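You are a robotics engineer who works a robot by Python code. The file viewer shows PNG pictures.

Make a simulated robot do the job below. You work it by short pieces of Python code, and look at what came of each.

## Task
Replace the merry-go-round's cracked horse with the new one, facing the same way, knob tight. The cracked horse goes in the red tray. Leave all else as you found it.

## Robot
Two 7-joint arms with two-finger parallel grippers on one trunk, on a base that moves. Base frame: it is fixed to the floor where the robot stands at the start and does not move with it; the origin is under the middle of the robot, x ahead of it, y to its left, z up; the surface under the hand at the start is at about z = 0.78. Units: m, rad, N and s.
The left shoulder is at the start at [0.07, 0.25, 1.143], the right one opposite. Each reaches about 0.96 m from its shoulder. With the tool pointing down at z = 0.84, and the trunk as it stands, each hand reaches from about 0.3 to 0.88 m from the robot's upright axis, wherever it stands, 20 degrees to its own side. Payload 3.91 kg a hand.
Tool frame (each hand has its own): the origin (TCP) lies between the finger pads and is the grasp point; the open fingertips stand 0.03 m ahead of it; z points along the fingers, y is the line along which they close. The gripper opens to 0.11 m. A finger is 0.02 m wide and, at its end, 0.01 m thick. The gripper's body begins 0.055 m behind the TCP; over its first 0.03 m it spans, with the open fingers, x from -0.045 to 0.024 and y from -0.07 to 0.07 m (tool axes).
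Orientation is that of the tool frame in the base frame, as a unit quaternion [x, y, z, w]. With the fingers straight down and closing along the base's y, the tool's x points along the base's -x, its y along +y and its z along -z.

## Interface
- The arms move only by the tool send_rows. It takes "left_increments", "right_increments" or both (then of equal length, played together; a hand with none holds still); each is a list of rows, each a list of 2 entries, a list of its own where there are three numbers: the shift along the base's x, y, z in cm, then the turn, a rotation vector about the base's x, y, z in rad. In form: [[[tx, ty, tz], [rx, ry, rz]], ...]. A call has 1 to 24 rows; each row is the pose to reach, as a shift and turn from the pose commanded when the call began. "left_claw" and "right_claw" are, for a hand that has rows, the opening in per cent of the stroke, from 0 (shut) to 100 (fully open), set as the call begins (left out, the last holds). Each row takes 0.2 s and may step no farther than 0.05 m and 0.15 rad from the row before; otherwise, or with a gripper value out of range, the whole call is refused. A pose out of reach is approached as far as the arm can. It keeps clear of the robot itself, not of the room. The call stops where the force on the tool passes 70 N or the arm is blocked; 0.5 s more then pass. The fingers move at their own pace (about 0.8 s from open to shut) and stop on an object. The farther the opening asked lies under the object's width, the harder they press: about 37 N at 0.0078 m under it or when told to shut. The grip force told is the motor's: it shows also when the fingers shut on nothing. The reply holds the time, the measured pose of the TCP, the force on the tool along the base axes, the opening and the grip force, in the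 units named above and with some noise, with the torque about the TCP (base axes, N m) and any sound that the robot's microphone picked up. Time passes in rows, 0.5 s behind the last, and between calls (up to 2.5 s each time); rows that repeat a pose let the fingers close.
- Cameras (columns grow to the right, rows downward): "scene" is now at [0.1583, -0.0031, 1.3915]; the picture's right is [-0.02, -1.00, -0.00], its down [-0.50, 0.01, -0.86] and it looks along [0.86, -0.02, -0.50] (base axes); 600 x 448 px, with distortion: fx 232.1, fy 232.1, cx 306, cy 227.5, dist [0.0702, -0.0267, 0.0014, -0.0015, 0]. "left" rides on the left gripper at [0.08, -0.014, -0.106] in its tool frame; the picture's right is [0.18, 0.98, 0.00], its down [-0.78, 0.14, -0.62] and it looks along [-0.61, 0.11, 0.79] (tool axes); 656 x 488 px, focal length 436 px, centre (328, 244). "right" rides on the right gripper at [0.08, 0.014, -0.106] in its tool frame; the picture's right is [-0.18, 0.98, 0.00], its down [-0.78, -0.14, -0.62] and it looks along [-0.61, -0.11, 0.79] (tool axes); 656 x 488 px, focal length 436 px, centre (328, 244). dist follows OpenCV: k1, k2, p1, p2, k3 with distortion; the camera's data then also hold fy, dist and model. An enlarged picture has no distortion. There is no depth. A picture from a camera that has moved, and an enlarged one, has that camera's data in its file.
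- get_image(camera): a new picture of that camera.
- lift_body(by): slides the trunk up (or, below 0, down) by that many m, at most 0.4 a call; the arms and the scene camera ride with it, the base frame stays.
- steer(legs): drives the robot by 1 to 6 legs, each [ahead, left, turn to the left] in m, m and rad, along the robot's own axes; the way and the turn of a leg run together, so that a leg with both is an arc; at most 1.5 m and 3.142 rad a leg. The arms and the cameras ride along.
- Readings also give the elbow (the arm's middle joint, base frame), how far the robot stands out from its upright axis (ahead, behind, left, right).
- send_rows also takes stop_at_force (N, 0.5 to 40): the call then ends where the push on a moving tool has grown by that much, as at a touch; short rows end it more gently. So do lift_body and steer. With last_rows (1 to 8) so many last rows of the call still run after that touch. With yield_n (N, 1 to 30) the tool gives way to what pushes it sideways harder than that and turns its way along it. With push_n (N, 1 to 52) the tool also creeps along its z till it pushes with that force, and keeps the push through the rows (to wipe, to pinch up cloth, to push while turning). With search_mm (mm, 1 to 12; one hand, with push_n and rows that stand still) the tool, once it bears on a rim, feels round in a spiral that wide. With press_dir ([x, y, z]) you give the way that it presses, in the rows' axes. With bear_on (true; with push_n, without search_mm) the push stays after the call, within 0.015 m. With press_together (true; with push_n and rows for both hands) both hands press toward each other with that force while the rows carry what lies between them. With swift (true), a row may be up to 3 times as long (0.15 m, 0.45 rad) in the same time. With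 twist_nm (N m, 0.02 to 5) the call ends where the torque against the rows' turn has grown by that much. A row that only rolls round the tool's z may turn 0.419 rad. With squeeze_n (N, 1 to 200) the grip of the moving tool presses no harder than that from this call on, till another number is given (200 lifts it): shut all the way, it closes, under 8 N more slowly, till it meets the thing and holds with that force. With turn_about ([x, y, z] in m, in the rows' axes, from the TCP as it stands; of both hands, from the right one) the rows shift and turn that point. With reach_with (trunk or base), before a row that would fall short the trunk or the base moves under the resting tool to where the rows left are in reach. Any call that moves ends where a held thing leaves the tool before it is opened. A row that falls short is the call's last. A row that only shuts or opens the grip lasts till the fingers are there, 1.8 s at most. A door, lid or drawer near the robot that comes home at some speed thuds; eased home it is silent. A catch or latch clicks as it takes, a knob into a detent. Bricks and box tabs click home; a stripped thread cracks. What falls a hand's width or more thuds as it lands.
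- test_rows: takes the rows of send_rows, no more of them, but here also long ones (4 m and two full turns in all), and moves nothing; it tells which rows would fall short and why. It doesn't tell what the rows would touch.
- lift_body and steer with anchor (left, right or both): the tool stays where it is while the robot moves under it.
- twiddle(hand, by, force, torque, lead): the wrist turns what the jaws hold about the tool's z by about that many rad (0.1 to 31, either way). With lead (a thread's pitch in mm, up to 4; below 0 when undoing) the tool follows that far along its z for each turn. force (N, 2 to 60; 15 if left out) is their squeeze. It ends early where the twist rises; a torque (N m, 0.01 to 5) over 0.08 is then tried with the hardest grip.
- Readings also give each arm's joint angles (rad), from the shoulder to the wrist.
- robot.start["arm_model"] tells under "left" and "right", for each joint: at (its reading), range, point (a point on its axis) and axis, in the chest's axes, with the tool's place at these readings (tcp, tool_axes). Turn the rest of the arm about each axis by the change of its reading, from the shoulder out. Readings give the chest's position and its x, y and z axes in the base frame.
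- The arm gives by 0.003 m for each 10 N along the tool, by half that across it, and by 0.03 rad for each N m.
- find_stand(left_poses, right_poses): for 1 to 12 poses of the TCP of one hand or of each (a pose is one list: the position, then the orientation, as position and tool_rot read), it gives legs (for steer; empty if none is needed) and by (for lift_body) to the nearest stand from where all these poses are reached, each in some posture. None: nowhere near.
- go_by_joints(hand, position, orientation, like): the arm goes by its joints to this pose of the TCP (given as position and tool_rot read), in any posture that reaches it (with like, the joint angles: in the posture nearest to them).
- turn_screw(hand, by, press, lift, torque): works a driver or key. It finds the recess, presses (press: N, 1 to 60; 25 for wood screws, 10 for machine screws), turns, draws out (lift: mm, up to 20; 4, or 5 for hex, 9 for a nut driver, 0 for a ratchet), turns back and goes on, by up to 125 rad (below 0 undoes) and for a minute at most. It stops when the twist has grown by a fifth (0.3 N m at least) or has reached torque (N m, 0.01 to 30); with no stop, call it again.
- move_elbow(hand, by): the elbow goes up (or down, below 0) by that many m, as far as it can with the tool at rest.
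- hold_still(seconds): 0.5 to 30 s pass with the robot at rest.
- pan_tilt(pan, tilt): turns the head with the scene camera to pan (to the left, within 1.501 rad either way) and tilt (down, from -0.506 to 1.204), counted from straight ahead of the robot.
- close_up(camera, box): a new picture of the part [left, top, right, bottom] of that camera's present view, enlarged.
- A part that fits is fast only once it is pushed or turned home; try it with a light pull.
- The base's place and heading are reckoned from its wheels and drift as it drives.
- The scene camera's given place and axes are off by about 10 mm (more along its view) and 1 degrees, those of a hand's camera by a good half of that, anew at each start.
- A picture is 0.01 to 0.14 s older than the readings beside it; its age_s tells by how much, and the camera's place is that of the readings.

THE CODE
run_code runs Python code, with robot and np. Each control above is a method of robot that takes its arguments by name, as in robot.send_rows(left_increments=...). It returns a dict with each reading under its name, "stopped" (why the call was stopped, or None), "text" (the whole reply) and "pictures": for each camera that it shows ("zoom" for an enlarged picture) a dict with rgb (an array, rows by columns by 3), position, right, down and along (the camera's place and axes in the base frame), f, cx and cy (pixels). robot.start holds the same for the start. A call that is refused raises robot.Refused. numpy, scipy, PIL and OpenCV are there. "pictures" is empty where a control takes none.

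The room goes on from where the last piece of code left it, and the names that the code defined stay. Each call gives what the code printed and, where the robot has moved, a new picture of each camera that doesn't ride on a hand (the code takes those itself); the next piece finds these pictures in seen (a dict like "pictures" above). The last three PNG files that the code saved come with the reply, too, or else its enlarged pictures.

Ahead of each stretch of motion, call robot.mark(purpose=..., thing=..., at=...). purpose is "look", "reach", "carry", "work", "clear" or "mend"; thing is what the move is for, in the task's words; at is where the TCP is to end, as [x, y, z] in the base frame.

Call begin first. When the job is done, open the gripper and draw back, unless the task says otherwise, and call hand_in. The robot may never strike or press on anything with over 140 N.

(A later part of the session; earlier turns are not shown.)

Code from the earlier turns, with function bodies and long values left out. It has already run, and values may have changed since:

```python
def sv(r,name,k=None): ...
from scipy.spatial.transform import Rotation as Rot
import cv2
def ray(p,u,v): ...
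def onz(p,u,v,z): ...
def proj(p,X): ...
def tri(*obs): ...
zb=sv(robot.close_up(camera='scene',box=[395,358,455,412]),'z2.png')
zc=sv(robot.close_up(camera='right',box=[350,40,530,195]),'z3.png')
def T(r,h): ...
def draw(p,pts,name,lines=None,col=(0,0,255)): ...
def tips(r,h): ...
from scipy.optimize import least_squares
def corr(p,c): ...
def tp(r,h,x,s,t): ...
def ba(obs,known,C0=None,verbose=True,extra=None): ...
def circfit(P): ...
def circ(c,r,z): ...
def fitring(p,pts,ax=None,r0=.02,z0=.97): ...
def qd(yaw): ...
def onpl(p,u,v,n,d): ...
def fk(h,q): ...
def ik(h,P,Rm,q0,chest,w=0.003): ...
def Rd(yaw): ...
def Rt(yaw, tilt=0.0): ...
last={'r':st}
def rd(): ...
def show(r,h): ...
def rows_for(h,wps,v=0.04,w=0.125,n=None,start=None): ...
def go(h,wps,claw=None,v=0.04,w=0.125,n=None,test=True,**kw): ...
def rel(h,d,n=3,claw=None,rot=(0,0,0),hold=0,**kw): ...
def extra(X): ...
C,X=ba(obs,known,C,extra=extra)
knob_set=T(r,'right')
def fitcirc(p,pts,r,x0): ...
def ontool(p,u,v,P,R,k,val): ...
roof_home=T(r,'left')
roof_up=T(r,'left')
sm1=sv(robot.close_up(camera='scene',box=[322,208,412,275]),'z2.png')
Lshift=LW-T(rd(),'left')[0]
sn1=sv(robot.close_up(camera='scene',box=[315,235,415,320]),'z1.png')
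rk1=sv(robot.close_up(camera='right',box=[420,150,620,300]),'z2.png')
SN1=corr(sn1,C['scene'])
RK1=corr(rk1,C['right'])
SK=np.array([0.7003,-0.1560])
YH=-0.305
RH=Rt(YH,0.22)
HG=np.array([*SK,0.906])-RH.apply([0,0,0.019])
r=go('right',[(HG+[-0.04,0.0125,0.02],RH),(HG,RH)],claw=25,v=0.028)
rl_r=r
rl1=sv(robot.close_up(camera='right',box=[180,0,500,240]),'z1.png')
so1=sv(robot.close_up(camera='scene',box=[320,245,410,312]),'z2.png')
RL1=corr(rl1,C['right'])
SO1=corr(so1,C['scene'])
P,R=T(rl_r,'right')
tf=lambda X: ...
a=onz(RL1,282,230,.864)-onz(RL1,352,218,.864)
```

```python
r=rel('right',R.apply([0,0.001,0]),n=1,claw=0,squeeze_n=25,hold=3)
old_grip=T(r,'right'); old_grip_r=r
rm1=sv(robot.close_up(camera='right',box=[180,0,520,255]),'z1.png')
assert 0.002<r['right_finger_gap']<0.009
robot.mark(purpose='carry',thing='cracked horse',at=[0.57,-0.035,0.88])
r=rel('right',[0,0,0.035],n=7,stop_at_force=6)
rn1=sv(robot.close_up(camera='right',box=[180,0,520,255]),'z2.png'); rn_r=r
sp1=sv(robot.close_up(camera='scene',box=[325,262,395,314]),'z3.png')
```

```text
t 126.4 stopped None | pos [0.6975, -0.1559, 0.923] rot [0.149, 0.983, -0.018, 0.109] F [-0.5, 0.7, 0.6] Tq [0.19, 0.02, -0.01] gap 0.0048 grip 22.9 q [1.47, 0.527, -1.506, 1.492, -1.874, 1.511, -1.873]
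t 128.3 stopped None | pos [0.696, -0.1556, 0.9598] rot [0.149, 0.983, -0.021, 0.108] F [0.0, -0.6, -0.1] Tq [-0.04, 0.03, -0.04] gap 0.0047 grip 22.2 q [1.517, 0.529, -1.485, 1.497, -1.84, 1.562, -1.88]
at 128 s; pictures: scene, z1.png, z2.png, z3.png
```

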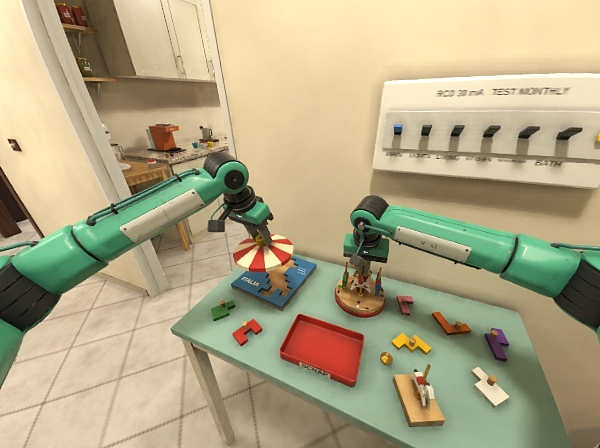

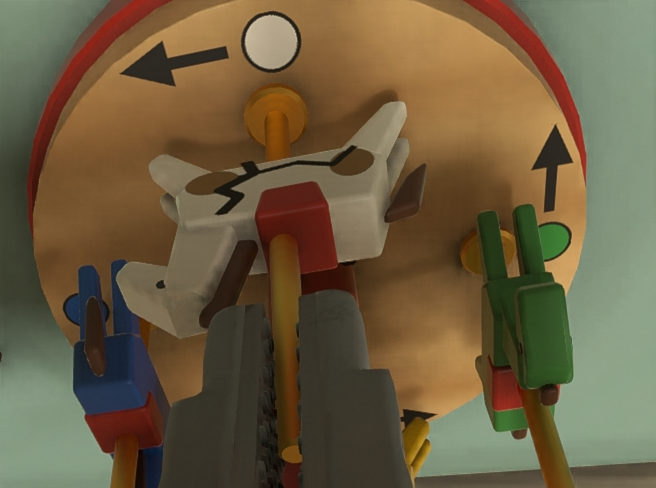

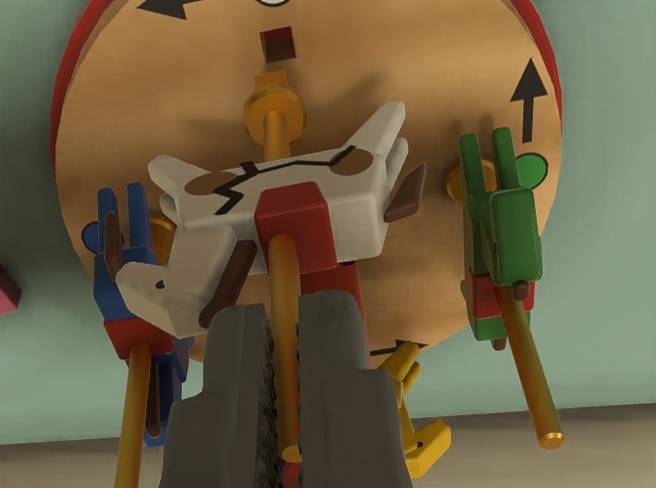

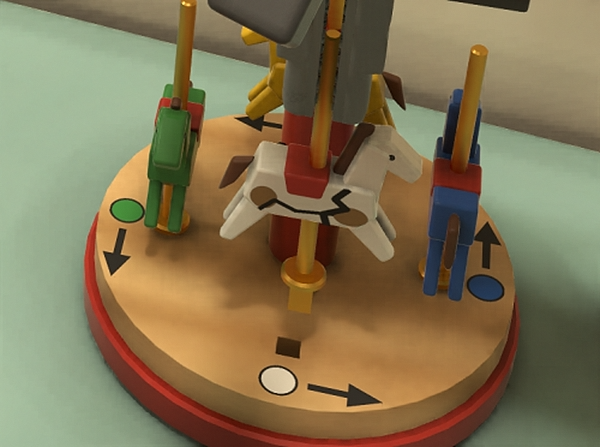

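```python
rn2=sv(robot.close_up(camera='right',box=[265,0,385,90]),'z1.png')
sp2=sv(robot.close_up(camera='scene',box=[343,286,377,311]),'z2.png')
sp3=sv(robot.close_up(camera='scene',box=[262,300,382,390]),'z3.png')
```

```text
at 128 s; pictures: z1.png, z2.png, z3.png
```

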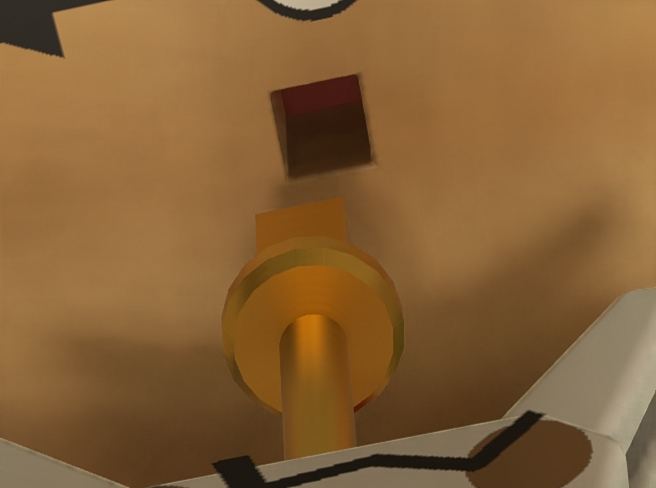

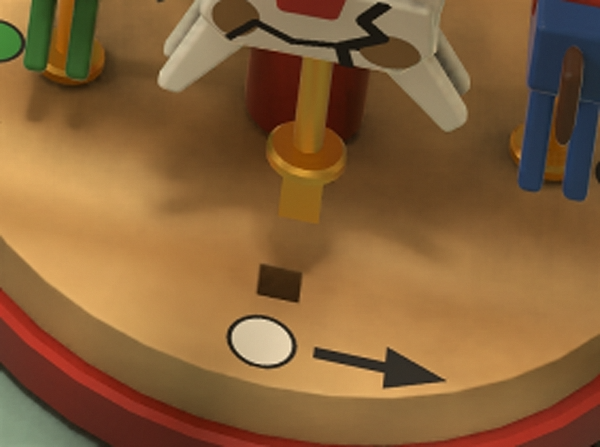

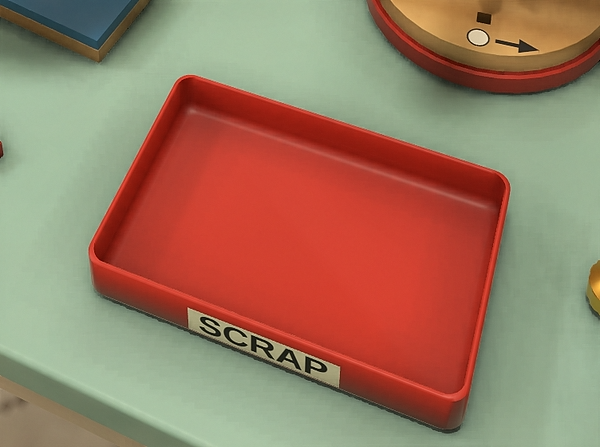

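```python
RN2=corr(rn2,C['right']); SP2=corr(sp2,C['scene']); SP3=corr(sp3,C['scene']); P,R=T(rn_r,'right')
H=np.array([onz(RN2,u,v,.811) for u,v in[(270,91),(362,73),(378,165),(284,182)]]); print(H,H.mean(0),np.linalg.norm(H-np.roll(H,1,0),axis=1))
H2=np.array([onz(SP2,u,v,.811) for u,v in[(299,303),(257,295),(261,263),(302,270)]]); print(H2,H2.mean(0),np.linalg.norm(H2-np.roll(H2,1,0),axis=1))
print('peg',tri((RN2,255,214),(SP2,319,224)),tri((RN2,344,197),(SP2,279,217)))
print('flange',tri((RN2,314,342),(SP2,308,146)))
for z in(.805,.81,.815):print([onz(SP3,u,v,z) for u,v in[(183,72),(514,174),(468,402),(85,259)]])
print(onz(SP3,460,434,.78),onz(SP3,93,296,.78))
ch=(np.array([0.006,0,1.145]),np.eye(3)); 
for yw,tl in[(-0.4,1.0),(0.3,1.0),(0.6,1.1),(0.9,1.1),(1.15,1.15)]:
    q=np.array(rn_r['right_joint angles']); Rr=Rt(yw,tl); dirv=np.array([np.cos(yw),np.sin(yw),0])
    tgt=np.array([.57,-.035,.85])-0.05*dirv
    for s in np.linspace(.1,1,10):
        q,e,el=ik('right',P+(tgt-P)*s,Rt(YH+(yw-YH)*s,.22+(tl-.22)*s).as_matrix(),q,ch)
    print(yw,tl,np.round(q,2),round(e,4),np.round(el,2))
```

```text
[[ 0.6955 -0.1579  0.811 ]
 [ 0.6982 -0.1494  0.811 ]
 [ 0.7067 -0.152   0.811 ]
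 [ 0.7037 -0.1609  0.811 ]] [ 0.701  -0.1551  0.811 ] [0.0087 0.0089 0.0088 0.0094]
[[ 0.6947 -0.1596  0.811 ]
 [ 0.697  -0.1514  0.811 ]
 [ 0.7056 -0.1539  0.811 ]
 [ 0.7035 -0.1621  0.811 ]] [ 0.7002 -0.1567  0.811 ] [0.0092 0.0085 0.009  0.0084]
peg (array([ 0.6961, -0.161 ,  0.8321]), [np.float64(0.0008997966377378691), np.float64(0.0008997966377378571)]) (array([ 0.6987, -0.1533,  0.8316]), [np.float64(0.0009519160394826926), np.float64(0.0009519160394827421)])
flange (array([ 0.7012, -0.1581,  0.8488]), [np.float64(0.0009114681192178223), np.float64(0.0009114681192178007)])
[array([0.6666, 0.0328, 0.805 ]), array([ 0.5934, -0.1524,  0.805 ]), array([ 0.4741, -0.1042,  0.805 ]), array([0.5472, 0.0813, 0.805 ])]
[array([0.6623, 0.0326, 0.81  ]), array([ 0.5898, -0.151 ,  0.81  ]), array([ 0.4715, -0.1032,  0.81  ]), array([0.544 , 0.0807, 0.81  ])]
[array([0.6581, 0.0324, 0.815 ]), array([ 0.5862, -0.1496,  0.815 ]), array([ 0.4689, -0.1023,  0.815 ]), array([0.5407, 0.08  , 0.815 ])]
[ 0.4728 -0.1024  0.78  ] [0.5427 0.0784 0.78  ]
-0.4 1.0 [ 1.32  0.18 -1.88  1.95 -2.73  1.97 -0.97] 0.0 [ 0.46 -0.3   1.04]
0.3 1.0 [ 1.94  0.05 -2.57  2.19 -2.86  1.21 -0.63] 0.0201 [ 0.45 -0.26  1.28]
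0.6 1.1 [ 0.12  0.35 -0.53  2.19 -2.86  0.99 -3.  ] 0.0007 [ 0.14 -0.38  0.77]
0.9 1.1 [ 1.03  0.88 -1.56  2.1  -2.86  0.45 -2.24] 0.0 [ 0.3  -0.55  1.01]
1.15 1.15 [ 1.31  0.88 -1.87  1.96 -2.51  0.04 -2.55] 0.0 [ 0.33 -0.55  1.07]
at 128 s; pictures: none, as the robot has not moved
```

```python
P,R=T(rd(),'right')
peg_old_tool=R.inv().apply(np.array([0.7012,-0.1570,0.832])-P); print(peg_old_tool)
RT=Rt(-1.5,-0.92)
pegT=np.array([0.569,-0.035,0])+0.06*np.array([np.cos(np.pi-1.5),np.sin(np.pi-1.5),0])+[0,0,0.788]
TT=pegT-RT.apply(peg_old_tool); print(TT,'body edge',TT+RT.apply([-.045,0,-.055]),'wrist',TT+RT.apply([0,0,-.19]))
wps=[([0.655,-0.142,0.972],Rt(-0.38,0.17)),([0.59,-0.10,0.935],Rt(-1.05,-0.42)),(TT+[0,0,0.014],RT)]
rows=rows_for('right',wps,v=0.03,w=0.11); print(len(rows))
print(robot.test_rows(right_increments=rows)['text'])
q=np.array(rd()['right_joint angles'])
for a,b in rows:
    Pi=P+np.array(a)/100; Ri=Rot.from_rotvec(b)*R; q,e,el=ik('right',Pi,Ri.as_matrix(),q,ch)
    print(Pi.round(3),'peg',(Pi+Ri.apply(peg_old_tool)).round(3),'cam',(Pi+Ri.apply([.09,.014,-.11])).round(3),'wr',(Pi+Ri.apply([0,0,-.19])).round(3),q.round(2),el.round(2))
```

```text
[0.0227 0.0014 0.1259]
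[ 0.5714 -0.0888  0.8462] body edge [ 0.5765 -0.1597  0.8437] wrist [ 0.5821 -0.2396  0.9613]
21
every row is in reach
[ 0.693 -0.155  0.961] peg [ 0.697 -0.156  0.833] cam [ 0.591 -0.107  1.049] wr [ 0.654 -0.141  1.146] [ 1.51  0.53 -1.49  1.5  -1.83  1.57 -1.88] [ 0.43 -0.43  1.13]
[ 0.682 -0.151  0.965] peg [ 0.686 -0.152  0.837] cam [ 0.582 -0.102  1.054] wr [ 0.645 -0.138  1.151] [ 1.51  0.53 -1.48  1.53 -1.82  1.58 -1.84] [ 0.43 -0.44  1.13]
[ 0.665 -0.146  0.97 ] peg [ 0.667 -0.146  0.842] cam [ 0.568 -0.095  1.061] wr [ 0.632 -0.133  1.157] [ 1.52  0.54 -1.47  1.58 -1.8   1.61 -1.77] [ 0.42 -0.44  1.13]
[ 0.651 -0.14   0.972] peg [ 0.649 -0.137  0.844] cam [ 0.559 -0.086  1.066] wr [ 0.623 -0.129  1.16 ] [ 1.51  0.55 -1.46  1.6  -1.77  1.63 -1.7 ] [ 0.42 -0.44  1.13]
[ 0.639 -0.134  0.971] peg [ 0.632 -0.127  0.843] cam [ 0.554 -0.077  1.071] wr [ 0.62  -0.126  1.16 ] [ 1.5   0.54 -1.45  1.61 -1.73  1.65 -1.62] [ 0.42 -0.44  1.13]
[ 0.629 -0.128  0.968] peg [ 0.616 -0.116  0.842] cam [ 0.554 -0.068  1.074] wr [ 0.62  -0.126  1.158] [ 1.49  0.54 -1.43  1.62 -1.68  1.66 -1.54] [ 0.42 -0.44  1.12]
[ 0.62  -0.122  0.965] peg [ 0.602 -0.104  0.84 ] cam [ 0.556 -0.062  1.077] wr [ 0.621 -0.127  1.155] [ 1.47  0.54 -1.41  1.61 -1.63  1.66 -1.46] [ 0.42 -0.44  1.12]
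[ 0.613 -0.117  0.96 ] peg [ 0.589 -0.091  0.837] cam [ 0.56  -0.057  1.079] wr [ 0.624 -0.131  1.15 ] [ 1.45  0.54 -1.39  1.6  -1.58  1.65 -1.39] [ 0.42 -0.44  1.11]
[ 0.606 -0.112  0.955] peg [ 0.578 -0.078  0.835] cam [ 0.565 -0.054  1.079] wr [ 0.627 -0.138  1.142] [ 1.42  0.55 -1.37  1.6  -1.53  1.63 -1.31] [ 0.42 -0.44  1.1 ]
[ 0.601 -0.108  0.95 ] peg [ 0.569 -0.065  0.833] cam [ 0.572 -0.054  1.079] wr [ 0.629 -0.145  1.134] [ 1.39  0.56 -1.35  1.6  -1.48  1.61 -1.24] [ 0.42 -0.45  1.09]
[ 0.596 -0.104  0.943] peg [ 0.562 -0.052  0.831] cam [ 0.577 -0.056  1.077] wr [ 0.63  -0.154  1.123] [ 1.36  0.58 -1.33  1.6  -1.44  1.57 -1.18] [ 0.41 -0.45  1.08]
[ 0.591 -0.101  0.937] peg [ 0.557 -0.04   0.83 ] cam [ 0.582 -0.059  1.073] wr [ 0.629 -0.164  1.112] [ 1.32  0.59 -1.31  1.6  -1.41  1.53 -1.13] [ 0.41 -0.46  1.07]
[ 0.587 -0.098  0.93 ] peg [ 0.553 -0.03   0.828] cam [ 0.586 -0.064  1.069] wr [ 0.627 -0.174  1.1  ] [ 1.29  0.61 -1.29  1.62 -1.38  1.48 -1.08] [ 0.4  -0.46  1.06]
[ 0.584 -0.096  0.922] peg [ 0.551 -0.019  0.825] cam [ 0.588 -0.071  1.062] wr [ 0.622 -0.185  1.085] [ 1.25  0.64 -1.27  1.63 -1.36  1.41 -1.05] [ 0.39 -0.47  1.05]
[ 0.58  -0.094  0.911] peg [ 0.551 -0.008  0.821] cam [ 0.59  -0.079  1.053] wr [ 0.616 -0.196  1.067] [ 1.2   0.66 -1.25  1.65 -1.34  1.34 -1.02] [ 0.38 -0.48  1.03]
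[ 0.577 -0.092  0.9  ] peg [0.552 0.002 0.817] cam [ 0.59  -0.088  1.042] wr [ 0.609 -0.208  1.047] [ 1.14  0.69 -1.23  1.67 -1.33  1.26 -1.  ] [ 0.37 -0.49  1.02]
[ 0.574 -0.09   0.887] peg [0.555 0.011 0.812] cam [ 0.59  -0.099  1.029] wr [ 0.6   -0.219  1.024] [ 1.08  0.71 -1.2   1.68 -1.31  1.17 -0.99] [ 0.35 -0.5   1.  ]
[ 0.573 -0.09   0.875] peg [0.559 0.018 0.807] cam [ 0.589 -0.108  1.016] wr [ 0.593 -0.229  1.003] [ 1.03  0.73 -1.19  1.69 -1.3   1.09 -0.99] [ 0.34 -0.5   0.99]
[ 0.572 -0.089  0.867] peg [0.562 0.022 0.804] cam [ 0.588 -0.115  1.007] wr [ 0.587 -0.235  0.988] [ 0.98  0.74 -1.17  1.7  -1.28  1.03 -1.  ] [ 0.33 -0.51  0.98]
[ 0.572 -0.089  0.862] peg [0.564 0.024 0.803] cam [ 0.588 -0.119  1.001] wr [ 0.583 -0.238  0.979] [ 0.96  0.75 -1.16  1.7  -1.28  1.   -1.  ] [ 0.33 -0.51  0.98]
[ 0.571 -0.089  0.86 ] peg [0.565 0.025 0.802] cam [ 0.588 -0.121  0.998] wr [ 0.582 -0.24   0.975] [ 0.95  0.75 -1.16  1.7  -1.27  0.99 -1.01] [ 0.33 -0.51  0.98]
at 128 s; pictures: scene
```

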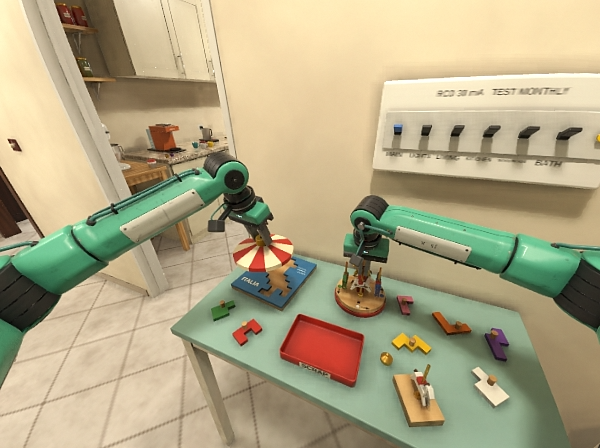

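```python
robot.mark(purpose='carry',thing='cracked horse',at=TT.tolist())
r=go('right',wps,v=0.03,w=0.11)
r=rel('right',[0,0,-0.02],n=8,stop_at_force=2)
ro=sv(robot.get_image(camera='right'),'r.png')
sq=sv(robot.close_up(camera='scene',box=[270,260,470,410]),'z1.png')
```

```text
t 132.9 stopped None | pos [0.5719, -0.0888, 0.8579] rot [0.613, 0.653, 0.303, -0.327] F [0.2, 0.6, -0.4] Tq [-0.03, -0.03, -0.02] gap 0.0047 grip 22.1 q [0.935, 0.745, -1.133, 1.712, -1.292, 0.997, -0.991]
t 135.1 stopped stopped in row 8 (right hand): the force on the tool changed by as much as was asked; the commanded pose now lies on the row's line, as far along as the tool got | pos [0.5709, -0.09, 0.8425] rot [0.614, 0.652, 0.303, -0.326] F [0.3, 0.5, 0.6] Tq [0.0, 0.02, -0.01] gap 0.0047 grip 22.2 q [0.911, 0.738, -1.138, 1.693, -1.297, 0.984, -1.021]
at 135 s; pictures: scene, r.png, z1.png
```

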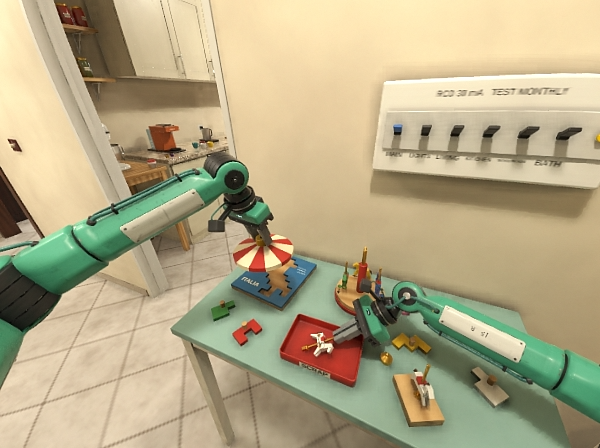

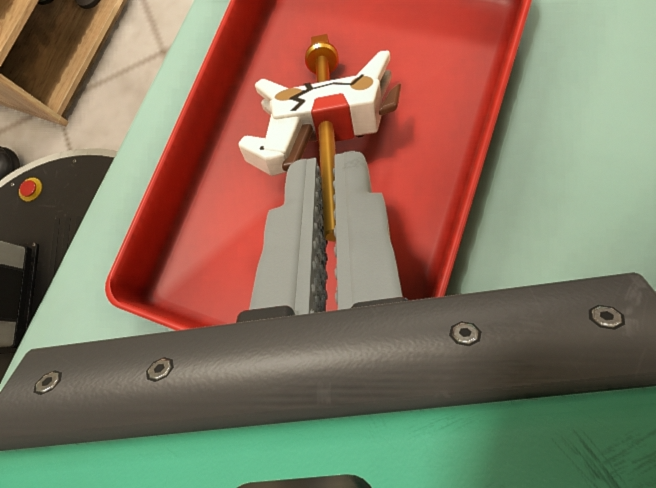

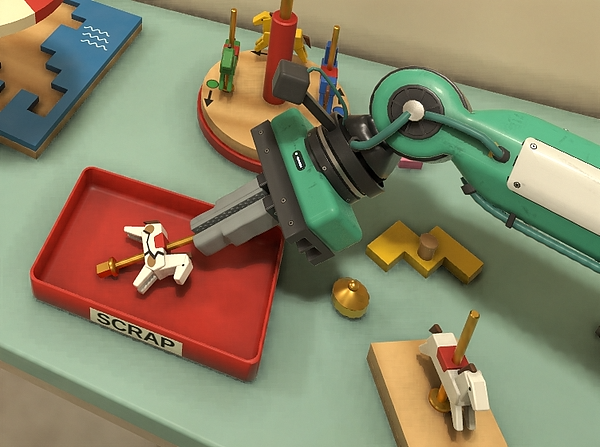

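```python
ZC=corr(zc,C['right'])
for a,b,z in[((299,266),(309,335),.855),((383,256),(384,320),.855),((446,0),(453,330),.8007),((107,17),(168,388),.8007)]:
    d=onz(ZC,*a,z)-onz(ZC,*b,z); print(np.degrees(np.arctan2(d[1],d[0]))%360)
robot.mark(purpose='clear',thing='cracked horse',at=[0.56,-0.10,0.91])
r=rel('right',[0,0,0],n=1,claw=25,hold=1)
NP_=np.array([0.4481,-0.2325]); YN=np.radians(182.7-269.4); RN=Rt(YN,0.22)
NG=np.array([*NP_,0.897])-RN.apply([0,0,0.019]); print(NG)
robot.mark(purpose='reach',thing='new horse',at=NG.tolist())
r=go('right',[([0.56,-0.10,0.915],Rt(-1.5,-0.62)),([0.465,-0.195,0.968],Rt(YN,0.1)),(NG-RN.apply([0,0,0.022]),RN)],v=0.035)
rp=sv(robot.get_image(camera='right'),'r.png'); rp_r=r
rp1=sv(robot.close_up(camera='right',box=[180,0,520,255]),'z1.png')
sr=sv(robot.close_up(camera='scene',box=[270,280,490,445]),'z2.png')
```

```text
185.42318471978024
180.8102087492365
182.79410787446682
182.75709957998228
t 135.8 stopped None | pos [0.571, -0.0902, 0.8426] rot [0.613, 0.653, 0.302, -0.326] F [0.3, 0.2, -0.1] Tq [0.0, -0.01, -0.01] gap 0.0277 grip 0.0 q [0.911, 0.738, -1.138, 1.693, -1.295, 0.986, -1.021]
[ 0.4479 -0.2284  0.9155]
t 139.4 stopped None | pos [0.4488, -0.2214, 0.9376] rot [0.681, 0.724, -0.075, 0.08] F [-0.6, -0.2, -0.5] Tq [0.0, 0.04, 0.03] gap 0.0277 grip 0.1 q [1.503, 0.855, -1.557, 2.224, -1.691, 1.778, -0.269]
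at 139 s; pictures: scene, r.png, z1.png, z2.png
```

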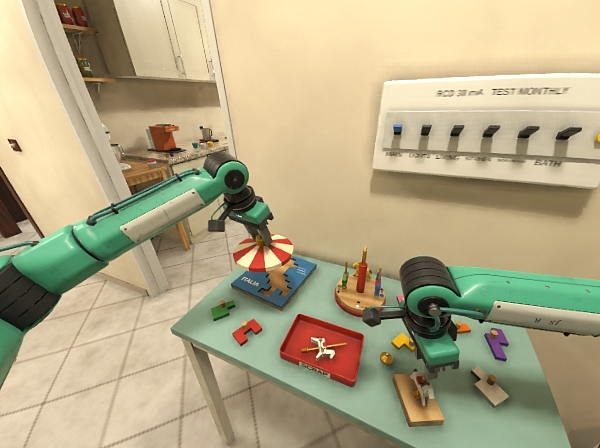

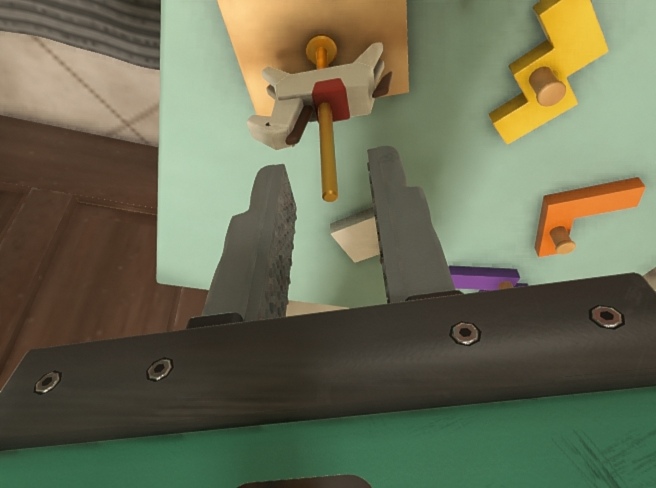

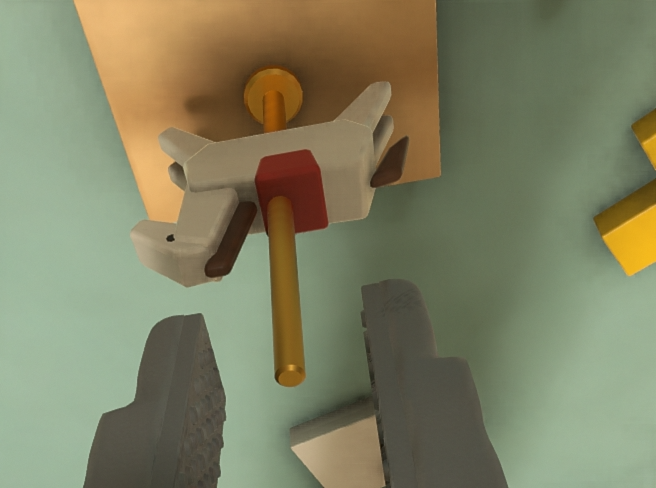

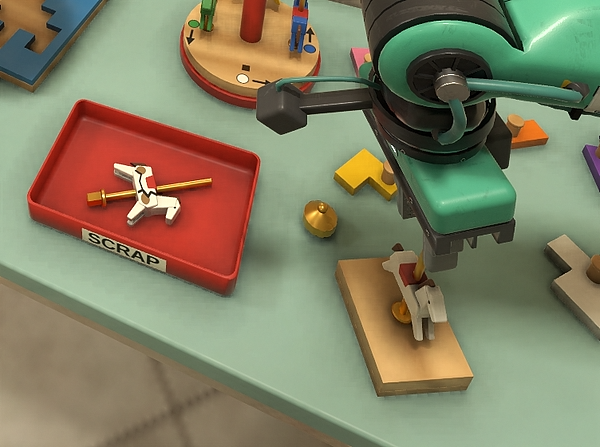

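```python
RP1=corr(rp1,C['right']); RM1=corr(rm1,C['right'])
def polefit(p,top,fl,x0,Lp=0.106):
    f=lambda x:np.r_[proj(p,x)-top,proj(p,x-[0,0,Lp])-fl]
    s=least_squares(f,x0); return s.x,s.fun
print(polefit(RP1,(290,379),(273.5,98),X['poletop']))
print(polefit(RL1,(321,480),(298,131),np.array([.7,-.156,.92])))
print(onz(RP1,290,379,.9115),onz(RP1,273.5,98,.8055),onz(RP1,273.5,98,.804))
d=onz(RP1,214,141,.84)-onz(RP1,338,119,.84); print(np.degrees(np.arctan2(d[1],d[0]))%360)
d=onz(RM1,204,172,.85)-onz(RM1,350,146,.85); print(np.degrees(np.arctan2(d[1],d[0]))%360)
print(tri((RP1,290,379),(ZC,414,429),(corr(zb,C['scene']),333,54)))
Po,Ro=old_grip
print('old in tool',Ro.inv().apply(onz(RM1,292,456,.92)-Po),Ro.inv().apply(onz(RM1,276,120,.814)-Po))
```

```text
(array([ 0.4482, -0.2329,  0.913 ]), array([-0.3168,  0.0177,  0.4524, -0.0253]))
(array([ 0.7006, -0.1551,  0.9202]), array([-0.3776,  0.0239,  0.5604, -0.0354]))
[ 0.4481 -0.2344  0.9115] [ 0.448  -0.2337  0.8055] [ 0.4479 -0.2344  0.804 ]
182.5536477094218
252.0979428294589
(array([ 0.4479, -0.2327,  0.9125]), [np.float64(0.0006237275423041713), np.float64(0.00013525634312007973), np.float64(0.0005416427834709004)])
old in tool [-0.0047 -0.      0.0041] [0.0204 0.0007 0.1071]
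at 139 s; pictures: none, as the robot has not moved
```

```python
YN=np.radians(182.6-269.4); RN=Rt(YN,0.22)
NG=np.array([0.4482,-0.2329,0.913])-RN.apply([-0.0035,0.0005,0.004]); print(NG)
robot.mark(purpose='reach',thing='new horse',at=NG.tolist())
r=go('right',[(NG,RN)],claw=17,v=0.012)
rq0=sv(robot.close_up(camera='right',box=[180,0,520,255]),'z3.png')
r=rel('right',[0,0,0],n=1,claw=0,squeeze_n=30)
new_grip=T(r,'right')
rq1=sv(robot.close_up(camera='right',box=[180,0,520,255]),'z1.png')
assert 0.002<r['right_finger_gap']<0.009
robot.mark(purpose='carry',thing='new horse',at=old_grip[0].tolist())
r=rel('right',[0,0,0.028],n=6,stop_at_force=6)
rq2=sv(robot.close_up(camera='right',box=[180,0,520,255]),'z2.png'); rq_r=r
rq3=sv(robot.close_up(camera='right',box=[265,0,385,90]),'z3.png')
```

```text
[ 0.4475 -0.2286  0.9161]
t 140.7 stopped None | pos [0.4467, -0.2294, 0.9154] rot [0.684, 0.721, -0.077, 0.078] F [-0.6, 0.0, -0.4] Tq [0.0, 0.03, -0.02] gap 0.0188 grip 0.1 q [1.463, 0.876, -1.58, 2.222, -1.742, 1.749, -0.278]
t 141.6 stopped None | pos [0.4469, -0.2294, 0.9155] rot [0.685, 0.72, -0.074, 0.079] F [-0.5, -0.2, -0.5] Tq [0.02, 0.02, -0.01] gap 0.005 grip 35.6 q [1.463, 0.876, -1.58, 2.225, -1.749, 1.749, -0.276]
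t 143.2 stopped None | pos [0.4467, -0.2298, 0.9441] rot [0.685, 0.72, -0.073, 0.079] F [0.2, 0.9, -0.4] Tq [0.0, 0.0, 0.0] gap 0.005 grip 35.1 q [1.504, 0.88, -1.541, 2.234, -1.684, 1.787, -0.276]
at 143 s; pictures: scene, z1.png, z2.png, z3.png
```

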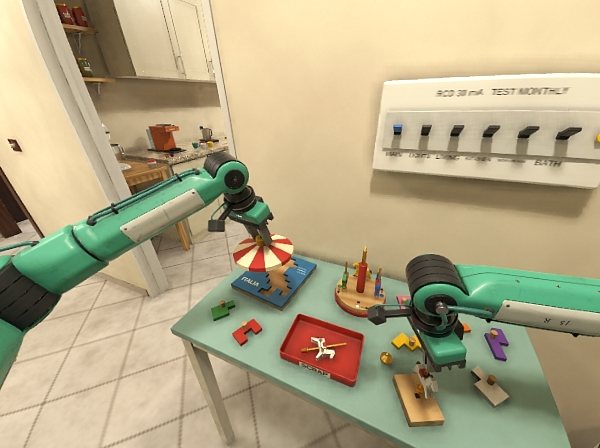

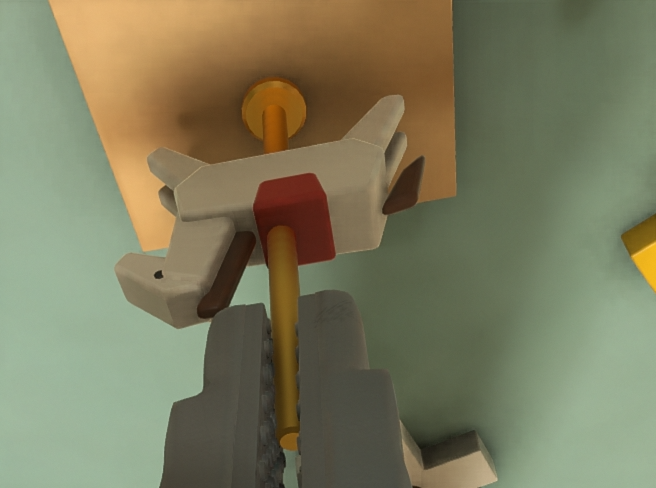

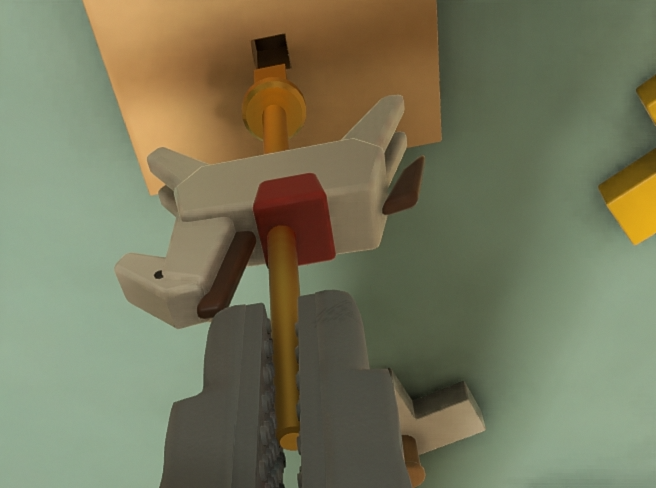

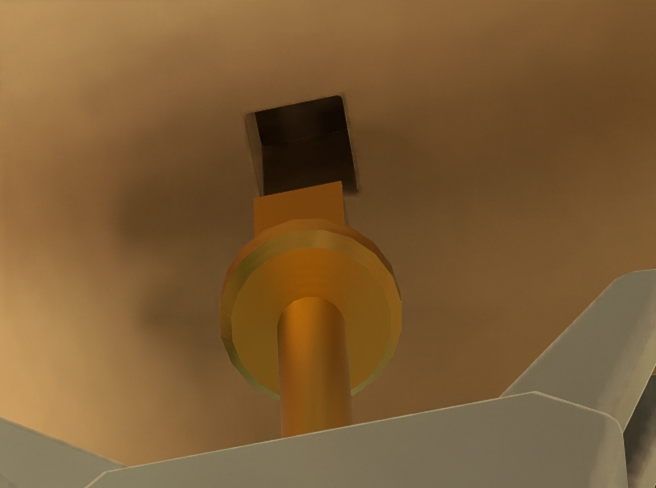

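```python
Po,Ro=old_grip
TI=np.array([0.6968,-0.1557,0.9235])-Ro.apply([0.0016,0,0])
robot.mark(purpose='carry',thing='new horse',at=TI.tolist())
r=go('right',[([0.50,-0.205,0.975],Rt(-1.15,0.22)),(TI+[-0.035,0.005,0.045],Rt(YH-0.04,0.22)),(TI+[0,0,0.021],Ro)],v=0.03,w=0.11)
rr2=sv(robot.close_up(camera='right',box=[180,0,520,255]),'z2.png'); rr_r=r
rr3=sv(robot.close_up(camera='right',box=[265,0,385,90]),'z3.png')
ss2=sv(robot.close_up(camera='scene',box=[343,286,377,311]),'z1.png')
```

```text
t 146.9 stopped None | pos [0.6992, -0.1565, 0.9436] rot [0.147, 0.983, -0.02, 0.113] F [0.1, 0.0, 0.3] Tq [-0.02, 0.0, -0.02] gap 0.005 grip 35.0 q [1.541, 0.531, -1.564, 1.494, -1.819, 1.494, -1.871]
at 147 s; pictures: scene, z2.png, z3.png, z1.png
```

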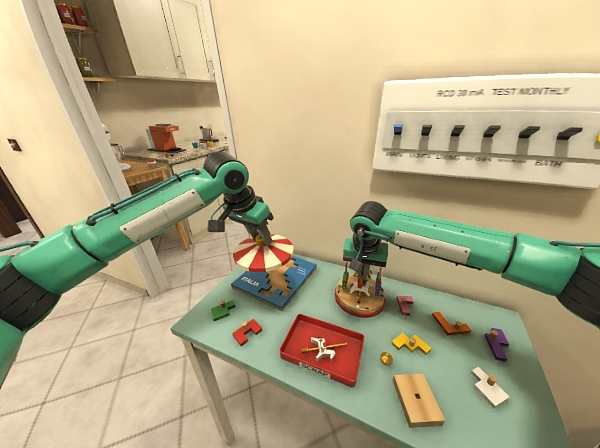

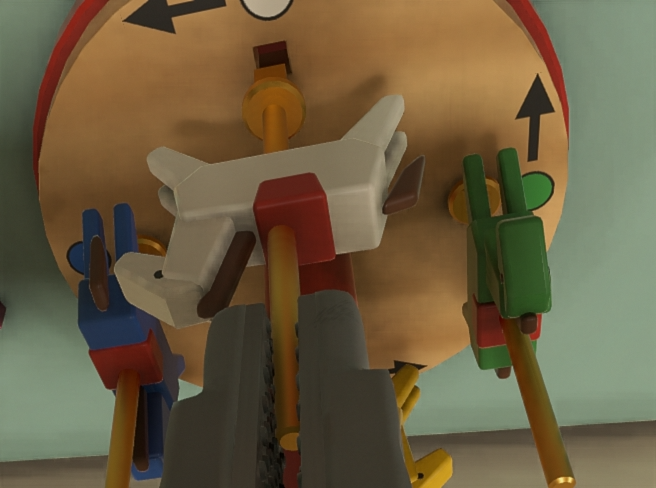

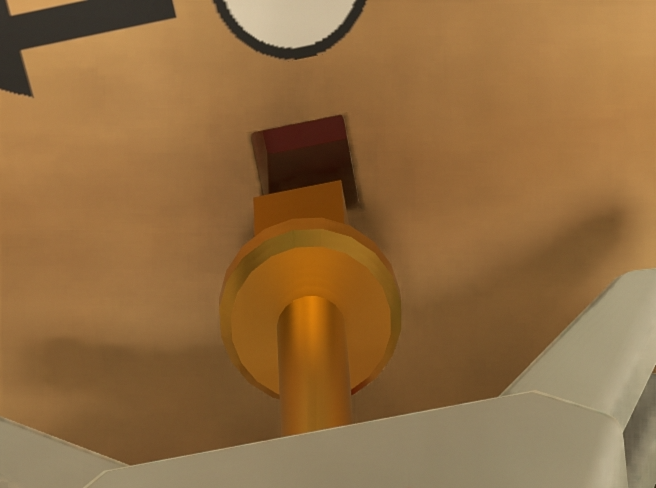

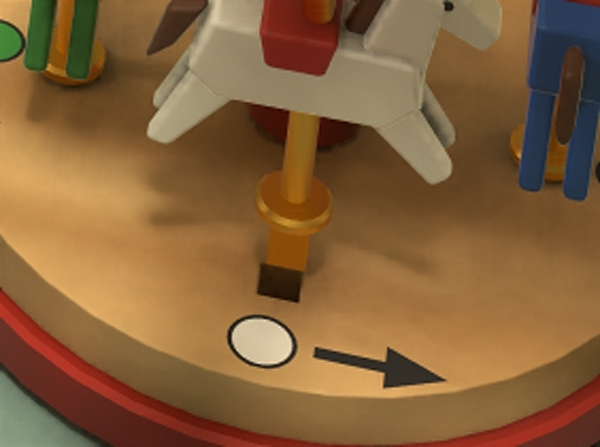

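```python
RR3=corr(rr3,C['right']); SS2=corr(ss2,C['scene'])
hf=(onz(RR3,251,133,.811)+onz(RR3,346,114,.811))/2
hs=(onz(SS2,257,295,.811)+onz(SS2,299,303,.811))/2
rad=np.array([np.cos(np.radians(162)),np.sin(np.radians(162)),0]); tan=np.cross([0,0,1],rad)
for z in(.8165,.8175,.8185):
    pf=(onz(RR3,254,197,z)+onz(RR3,342,180,z))/2; ps=(onz(SS2,267,263,z)+onz(SS2,305,271,z))/2
    print(z,'hand: out,tan',(hf-pf)@rad*1e3-.4,(hf-pf)@tan*1e3,'scene',(hs-ps)@rad*1e3-.4,(hs-ps)@tan*1e3)
# flange vs dot, now and for the old horse when seated
RR2=corr(rr2,C['right'])
dz=rr_r['right_position'][2]-old_grip[0][2]
a=onz(RM1,276,120,.814)-onz(RM1,121,74,.811); b=onz(RR2,274,113,.814+dz)-onz(RR2,124,21,.811); print(dz,(a-b)@rad*1e3,(a-b)@tan*1e3)
# same check on the stand's hole after a straight lift
RQ3=corr(rq3,C['right']); dzq=rq_r['right_position'][2]-new_grip[0][2]
h=(onz(RQ3,244,114,.8035)+onz(RQ3,347,93,.8035))/2; p=(onz(RQ3,254,198,.8035+dzq-.014)+onz(RQ3,342,181,.8035+dzq-.014))/2; print(h-p)
dzn=rn_r['right_position'][2]-old_grip[0][2]
h=(onz(RN2,270,91,.811)+onz(RN2,362,73,.811))/2; p=(onz(RN2,255,214,.811+dzn-.014)+onz(RN2,344,197,.811+dzn-.014))/2; print((h-p)@rad*1e3,(h-p)@tan*1e3)
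```

```text
0.8165 hand: out,tan 2.7433018546722994 -0.7392970496815958 scene 3.466257445236707 -0.6618307688390156
0.8175 hand: out,tan 2.2641278774146967 -0.6759717742676861 scene 2.4941563230112513 -0.6762426620844552
0.8185 hand: out,tan 1.7849539001570052 -0.6126464988538632 scene 1.5220552007856898 -0.6906545553299291
0.02059999999999995 1.1574796280512263 -0.1042156226719265
[ 0.0003  0.0011 -0.0146]
0.43991742448435406 -2.1015148453818635
at 147 s; pictures: none, as the robot has not moved
```

```python
r=rel('right',rad*0.0015-tan*0.0005+[0,0,-0.005],n=2)
rs3=sv(robot.close_up(camera='right',box=[265,0,385,90]),'z3.png'); rs_r=r
st2=sv(robot.close_up(camera='scene',box=[343,286,377,311]),'z1.png')
```

```text
t 147.8 stopped None | pos [0.6976, -0.1544, 0.9387] rot [0.147, 0.983, -0.019, 0.113] F [0.7, 0.4, 0.6] Tq [-0.03, 0.0, -0.01] gap 0.005 grip 35.2 q [1.536, 0.531, -1.566, 1.499, -1.824, 1.489, -1.864]
at 148 s; pictures: scene, z3.png, z1.png
```

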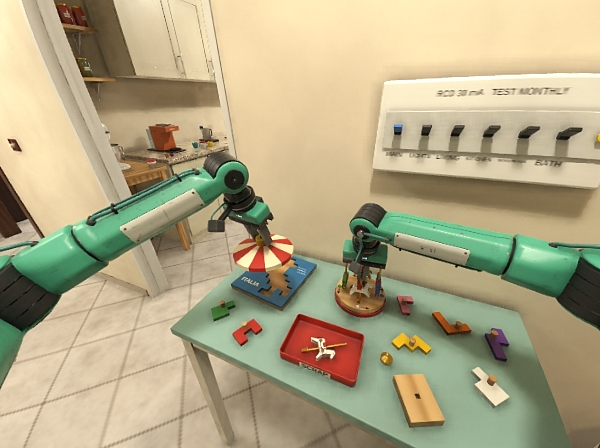

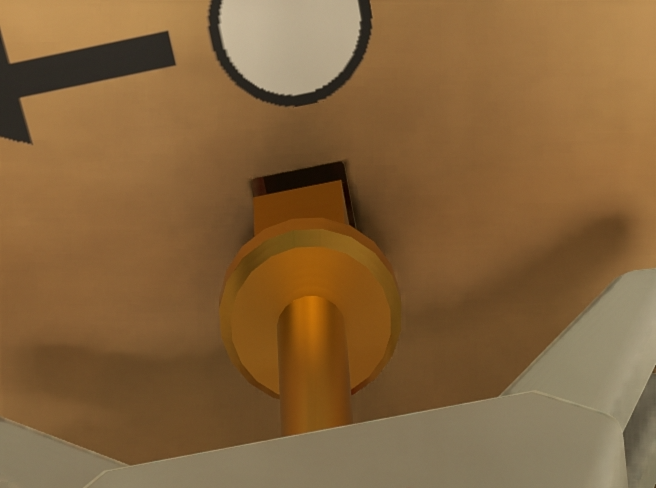

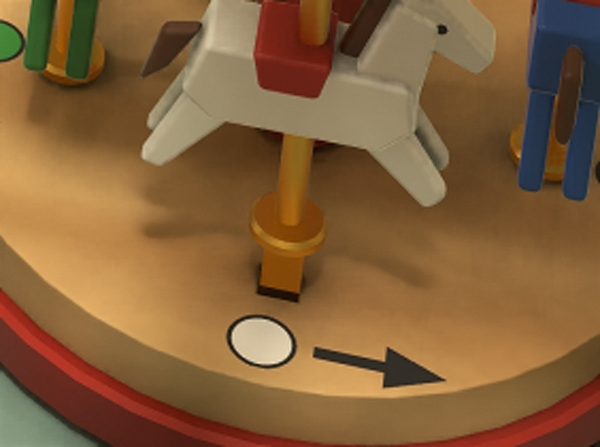

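```python
o=rad*0.0005
rows=[[((o+[0,0,-z])*100).round(3).tolist(),[0,0,0]] for z in [0.0007,.002,.004,.0065,.009,.0115,.014,.016,.018,.02]]
r=robot.send_rows(right_increments=rows,stop_at_force=5); last['r']=r; show(r,'right')
rt2=sv(robot.close_up(camera='right',box=[180,0,520,255]),'z2.png')
rt3=sv(robot.close_up(camera='right',box=[265,0,385,90]),'z3.png'); rt_r=r
su2=sv(robot.close_up(camera='scene',box=[343,286,377,311]),'z1.png')
```

```text
t 150.4 stopped stopped in row 10 (right hand): the force on the tool changed by as much as was asked; the commanded pose now lies on the row's line, as far along as the tool got | pos [0.6975, -0.1542, 0.9238] rot [0.147, 0.983, -0.02, 0.113] F [-0.1, 0.0, 0.0] Tq [-0.03, -0.05, 0.01] gap 0.005 grip 35.0 q [1.517, 0.527, -1.576, 1.496, -1.84, 1.471, -1.859]
at 150 s; pictures: scene, z2.png, z3.png, z1.png
```

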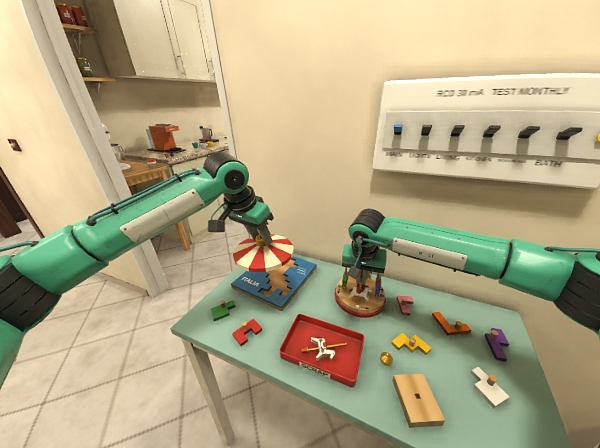

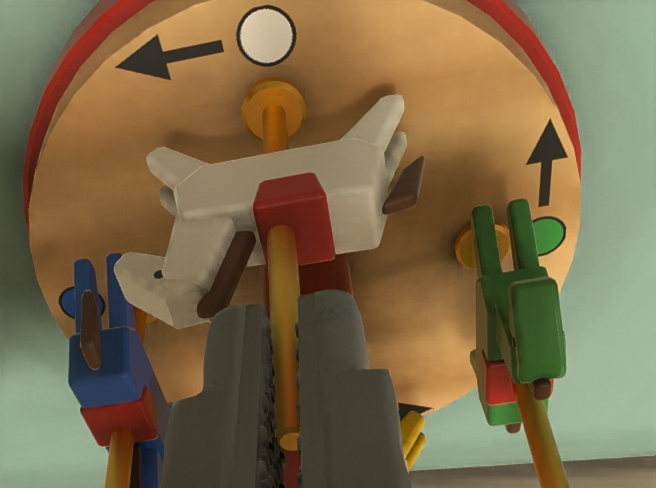

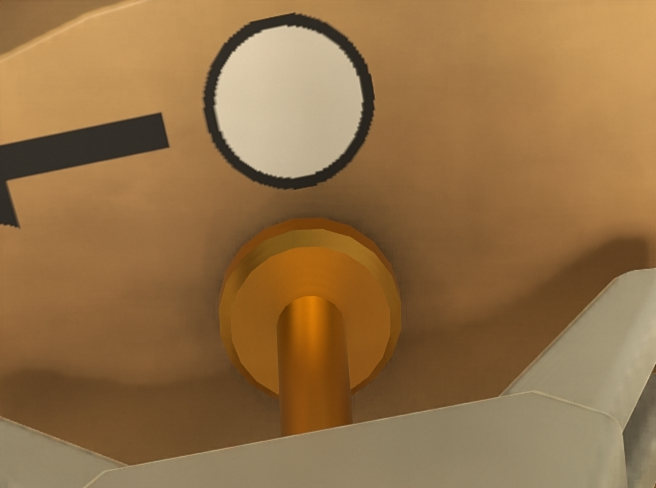

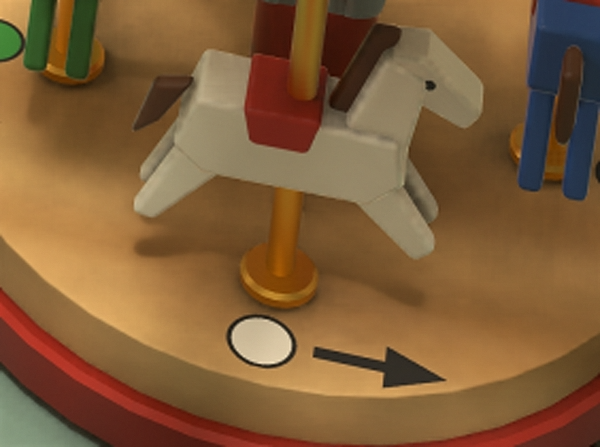

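```python
P,R=T(rd(),'right')
robot.mark(purpose='clear',thing='new horse',at=(P+[-0.045,0.01,0.025]).tolist())
r=rel('right',[0,0,0],n=1,claw=22)
Pk,Rk=knob_set; Pk=np.array([0.5336,-0.1944,0.8171])
robot.mark(purpose='reach',thing='knob',at=Pk.tolist())
r=go('right',[(P+[-0.045,0.01,0.022],R),([0.555,-0.187,0.905],Rt(-0.38,0.04)),(Pk+[0,0,0.04],Rt(-0.4)),(Pk+[0,0,0.012],Rt(-0.4))],claw=40,v=0.03)
ru1=sv(robot.close_up(camera='right',box=[220,60,460,240]),'z1.png'); ru_r=r
sv1=sv(robot.close_up(camera='scene',box=[315,235,415,320]),'z2.png')
```

```text
t 150.9 stopped None | pos [0.6976, -0.1539, 0.9236] rot [0.147, 0.983, -0.02, 0.113] F [0.1, -0.7, 0.1] Tq [-0.05, 0.02, 0.05] gap 0.0237 grip 0.1 q [1.517, 0.527, -1.576, 1.496, -1.84, 1.471, -1.861]
t 153.6 stopped None | pos [0.5326, -0.1945, 0.8291] rot [0.196, 0.981, -0.001, 0.0] F [-1.0, 0.1, -0.2] Tq [-0.01, -0.03, -0.01] gap 0.0434 grip 0.0 q [1.332, 0.787, -1.6, 1.909, -1.801, 1.44, -1.606]
at 154 s; pictures: scene, z1.png, z2.png
```

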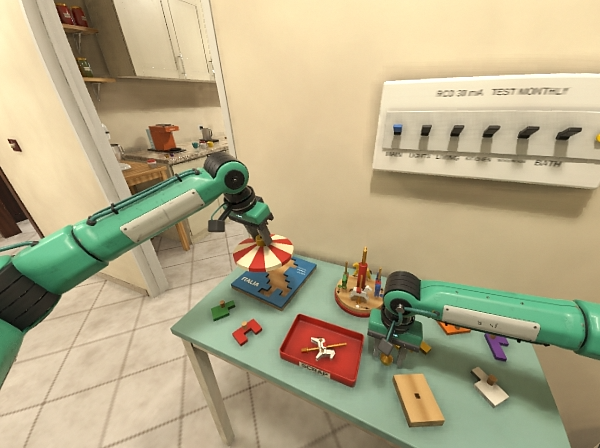

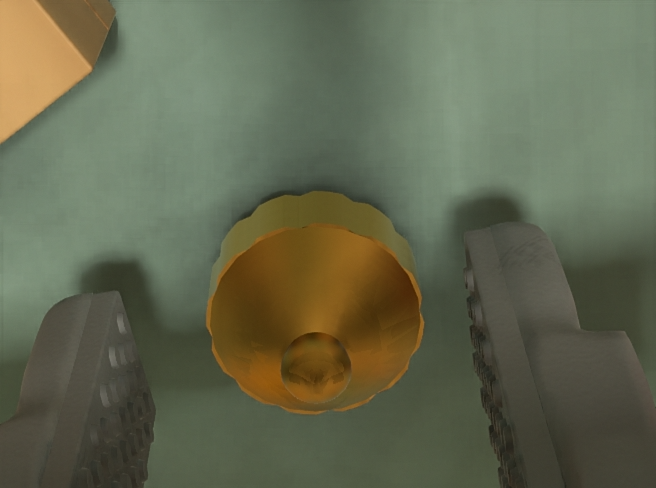

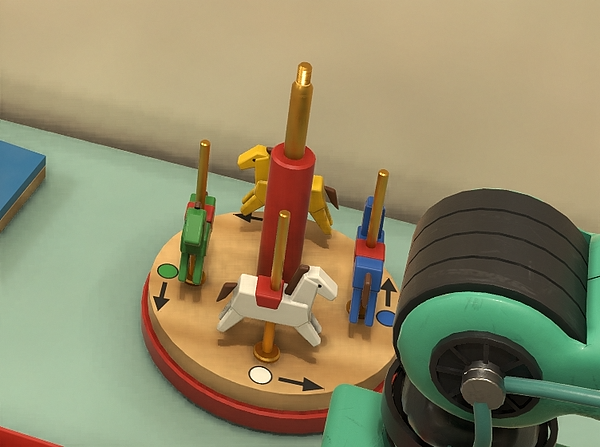

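```python
robot.mark(purpose='carry',thing="merry-go-round's roof",at=roof_home[0].tolist())
P,R=T(rd(),'left')
r=go('left',[(P-Lshift,None)],v=0.033)
sw1=sv(robot.close_up(camera='scene',box=[322,208,412,275]),'z2.png')
le1=sv(robot.close_up(camera='left',box=[210,80,450,260]),'z1.png')
def shift(a,b,box,m=25):
    A=cv2.cvtColor(np.asarray(a['rgb']).astype(np.uint8),cv2.COLOR_RGB2GRAY);B=cv2.cvtColor(np.asarray(b['rgb']).astype(np.uint8),cv2.COLOR_RGB2GRAY)
    l,t,rr,bb=box; B=cv2.copyMakeBorder(B,m,m,m,m,cv2.BORDER_REPLICATE)
    M=cv2.matchTemplate(B[t:bb+2*m,l:rr+2*m],A[t:bb,l:rr],cv2.TM_CCOEFF_NORMED); y,x=np.unravel_index(M.argmax(),M.shape)
    sub=lambda a,b,c:(a-c)/(2*(a-2*b+c))
    try: return np.array([x-m+sub(*M[y,x-1:x+2]),y-m+sub(*M[y-1:y+2,x])]),M.max()
    except Exception: return np.array([x-m,y-m]),M.max()
print('roof',shift(sm1,sw1,(150,180,450,330)),'post',shift(sm1,sw1,(140,345,340,420)), roof_up[0], sw1['f'])
```

```text
t 157.3 stopped None | pos [0.7432, -0.1652, 1.073] rot [0.291, 0.94, -0.051, 0.168] F [-0.9, 0.2, -0.8] Tq [0.02, 0.04, -0.02] gap 0.0344 grip 29.6 q [1.621, -0.187, -1.283, 0.777, 1.281, -1.464, 0.344]
roof (array([-3.1198,  3.1976]), np.float32(0.9973365)) post (array([-0.1371,  3.9898]), np.float32(0.983303)) [ 0.7449 -0.1657  1.0719] 1552.8
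at 157 s; pictures: scene, z2.png, z1.png
```

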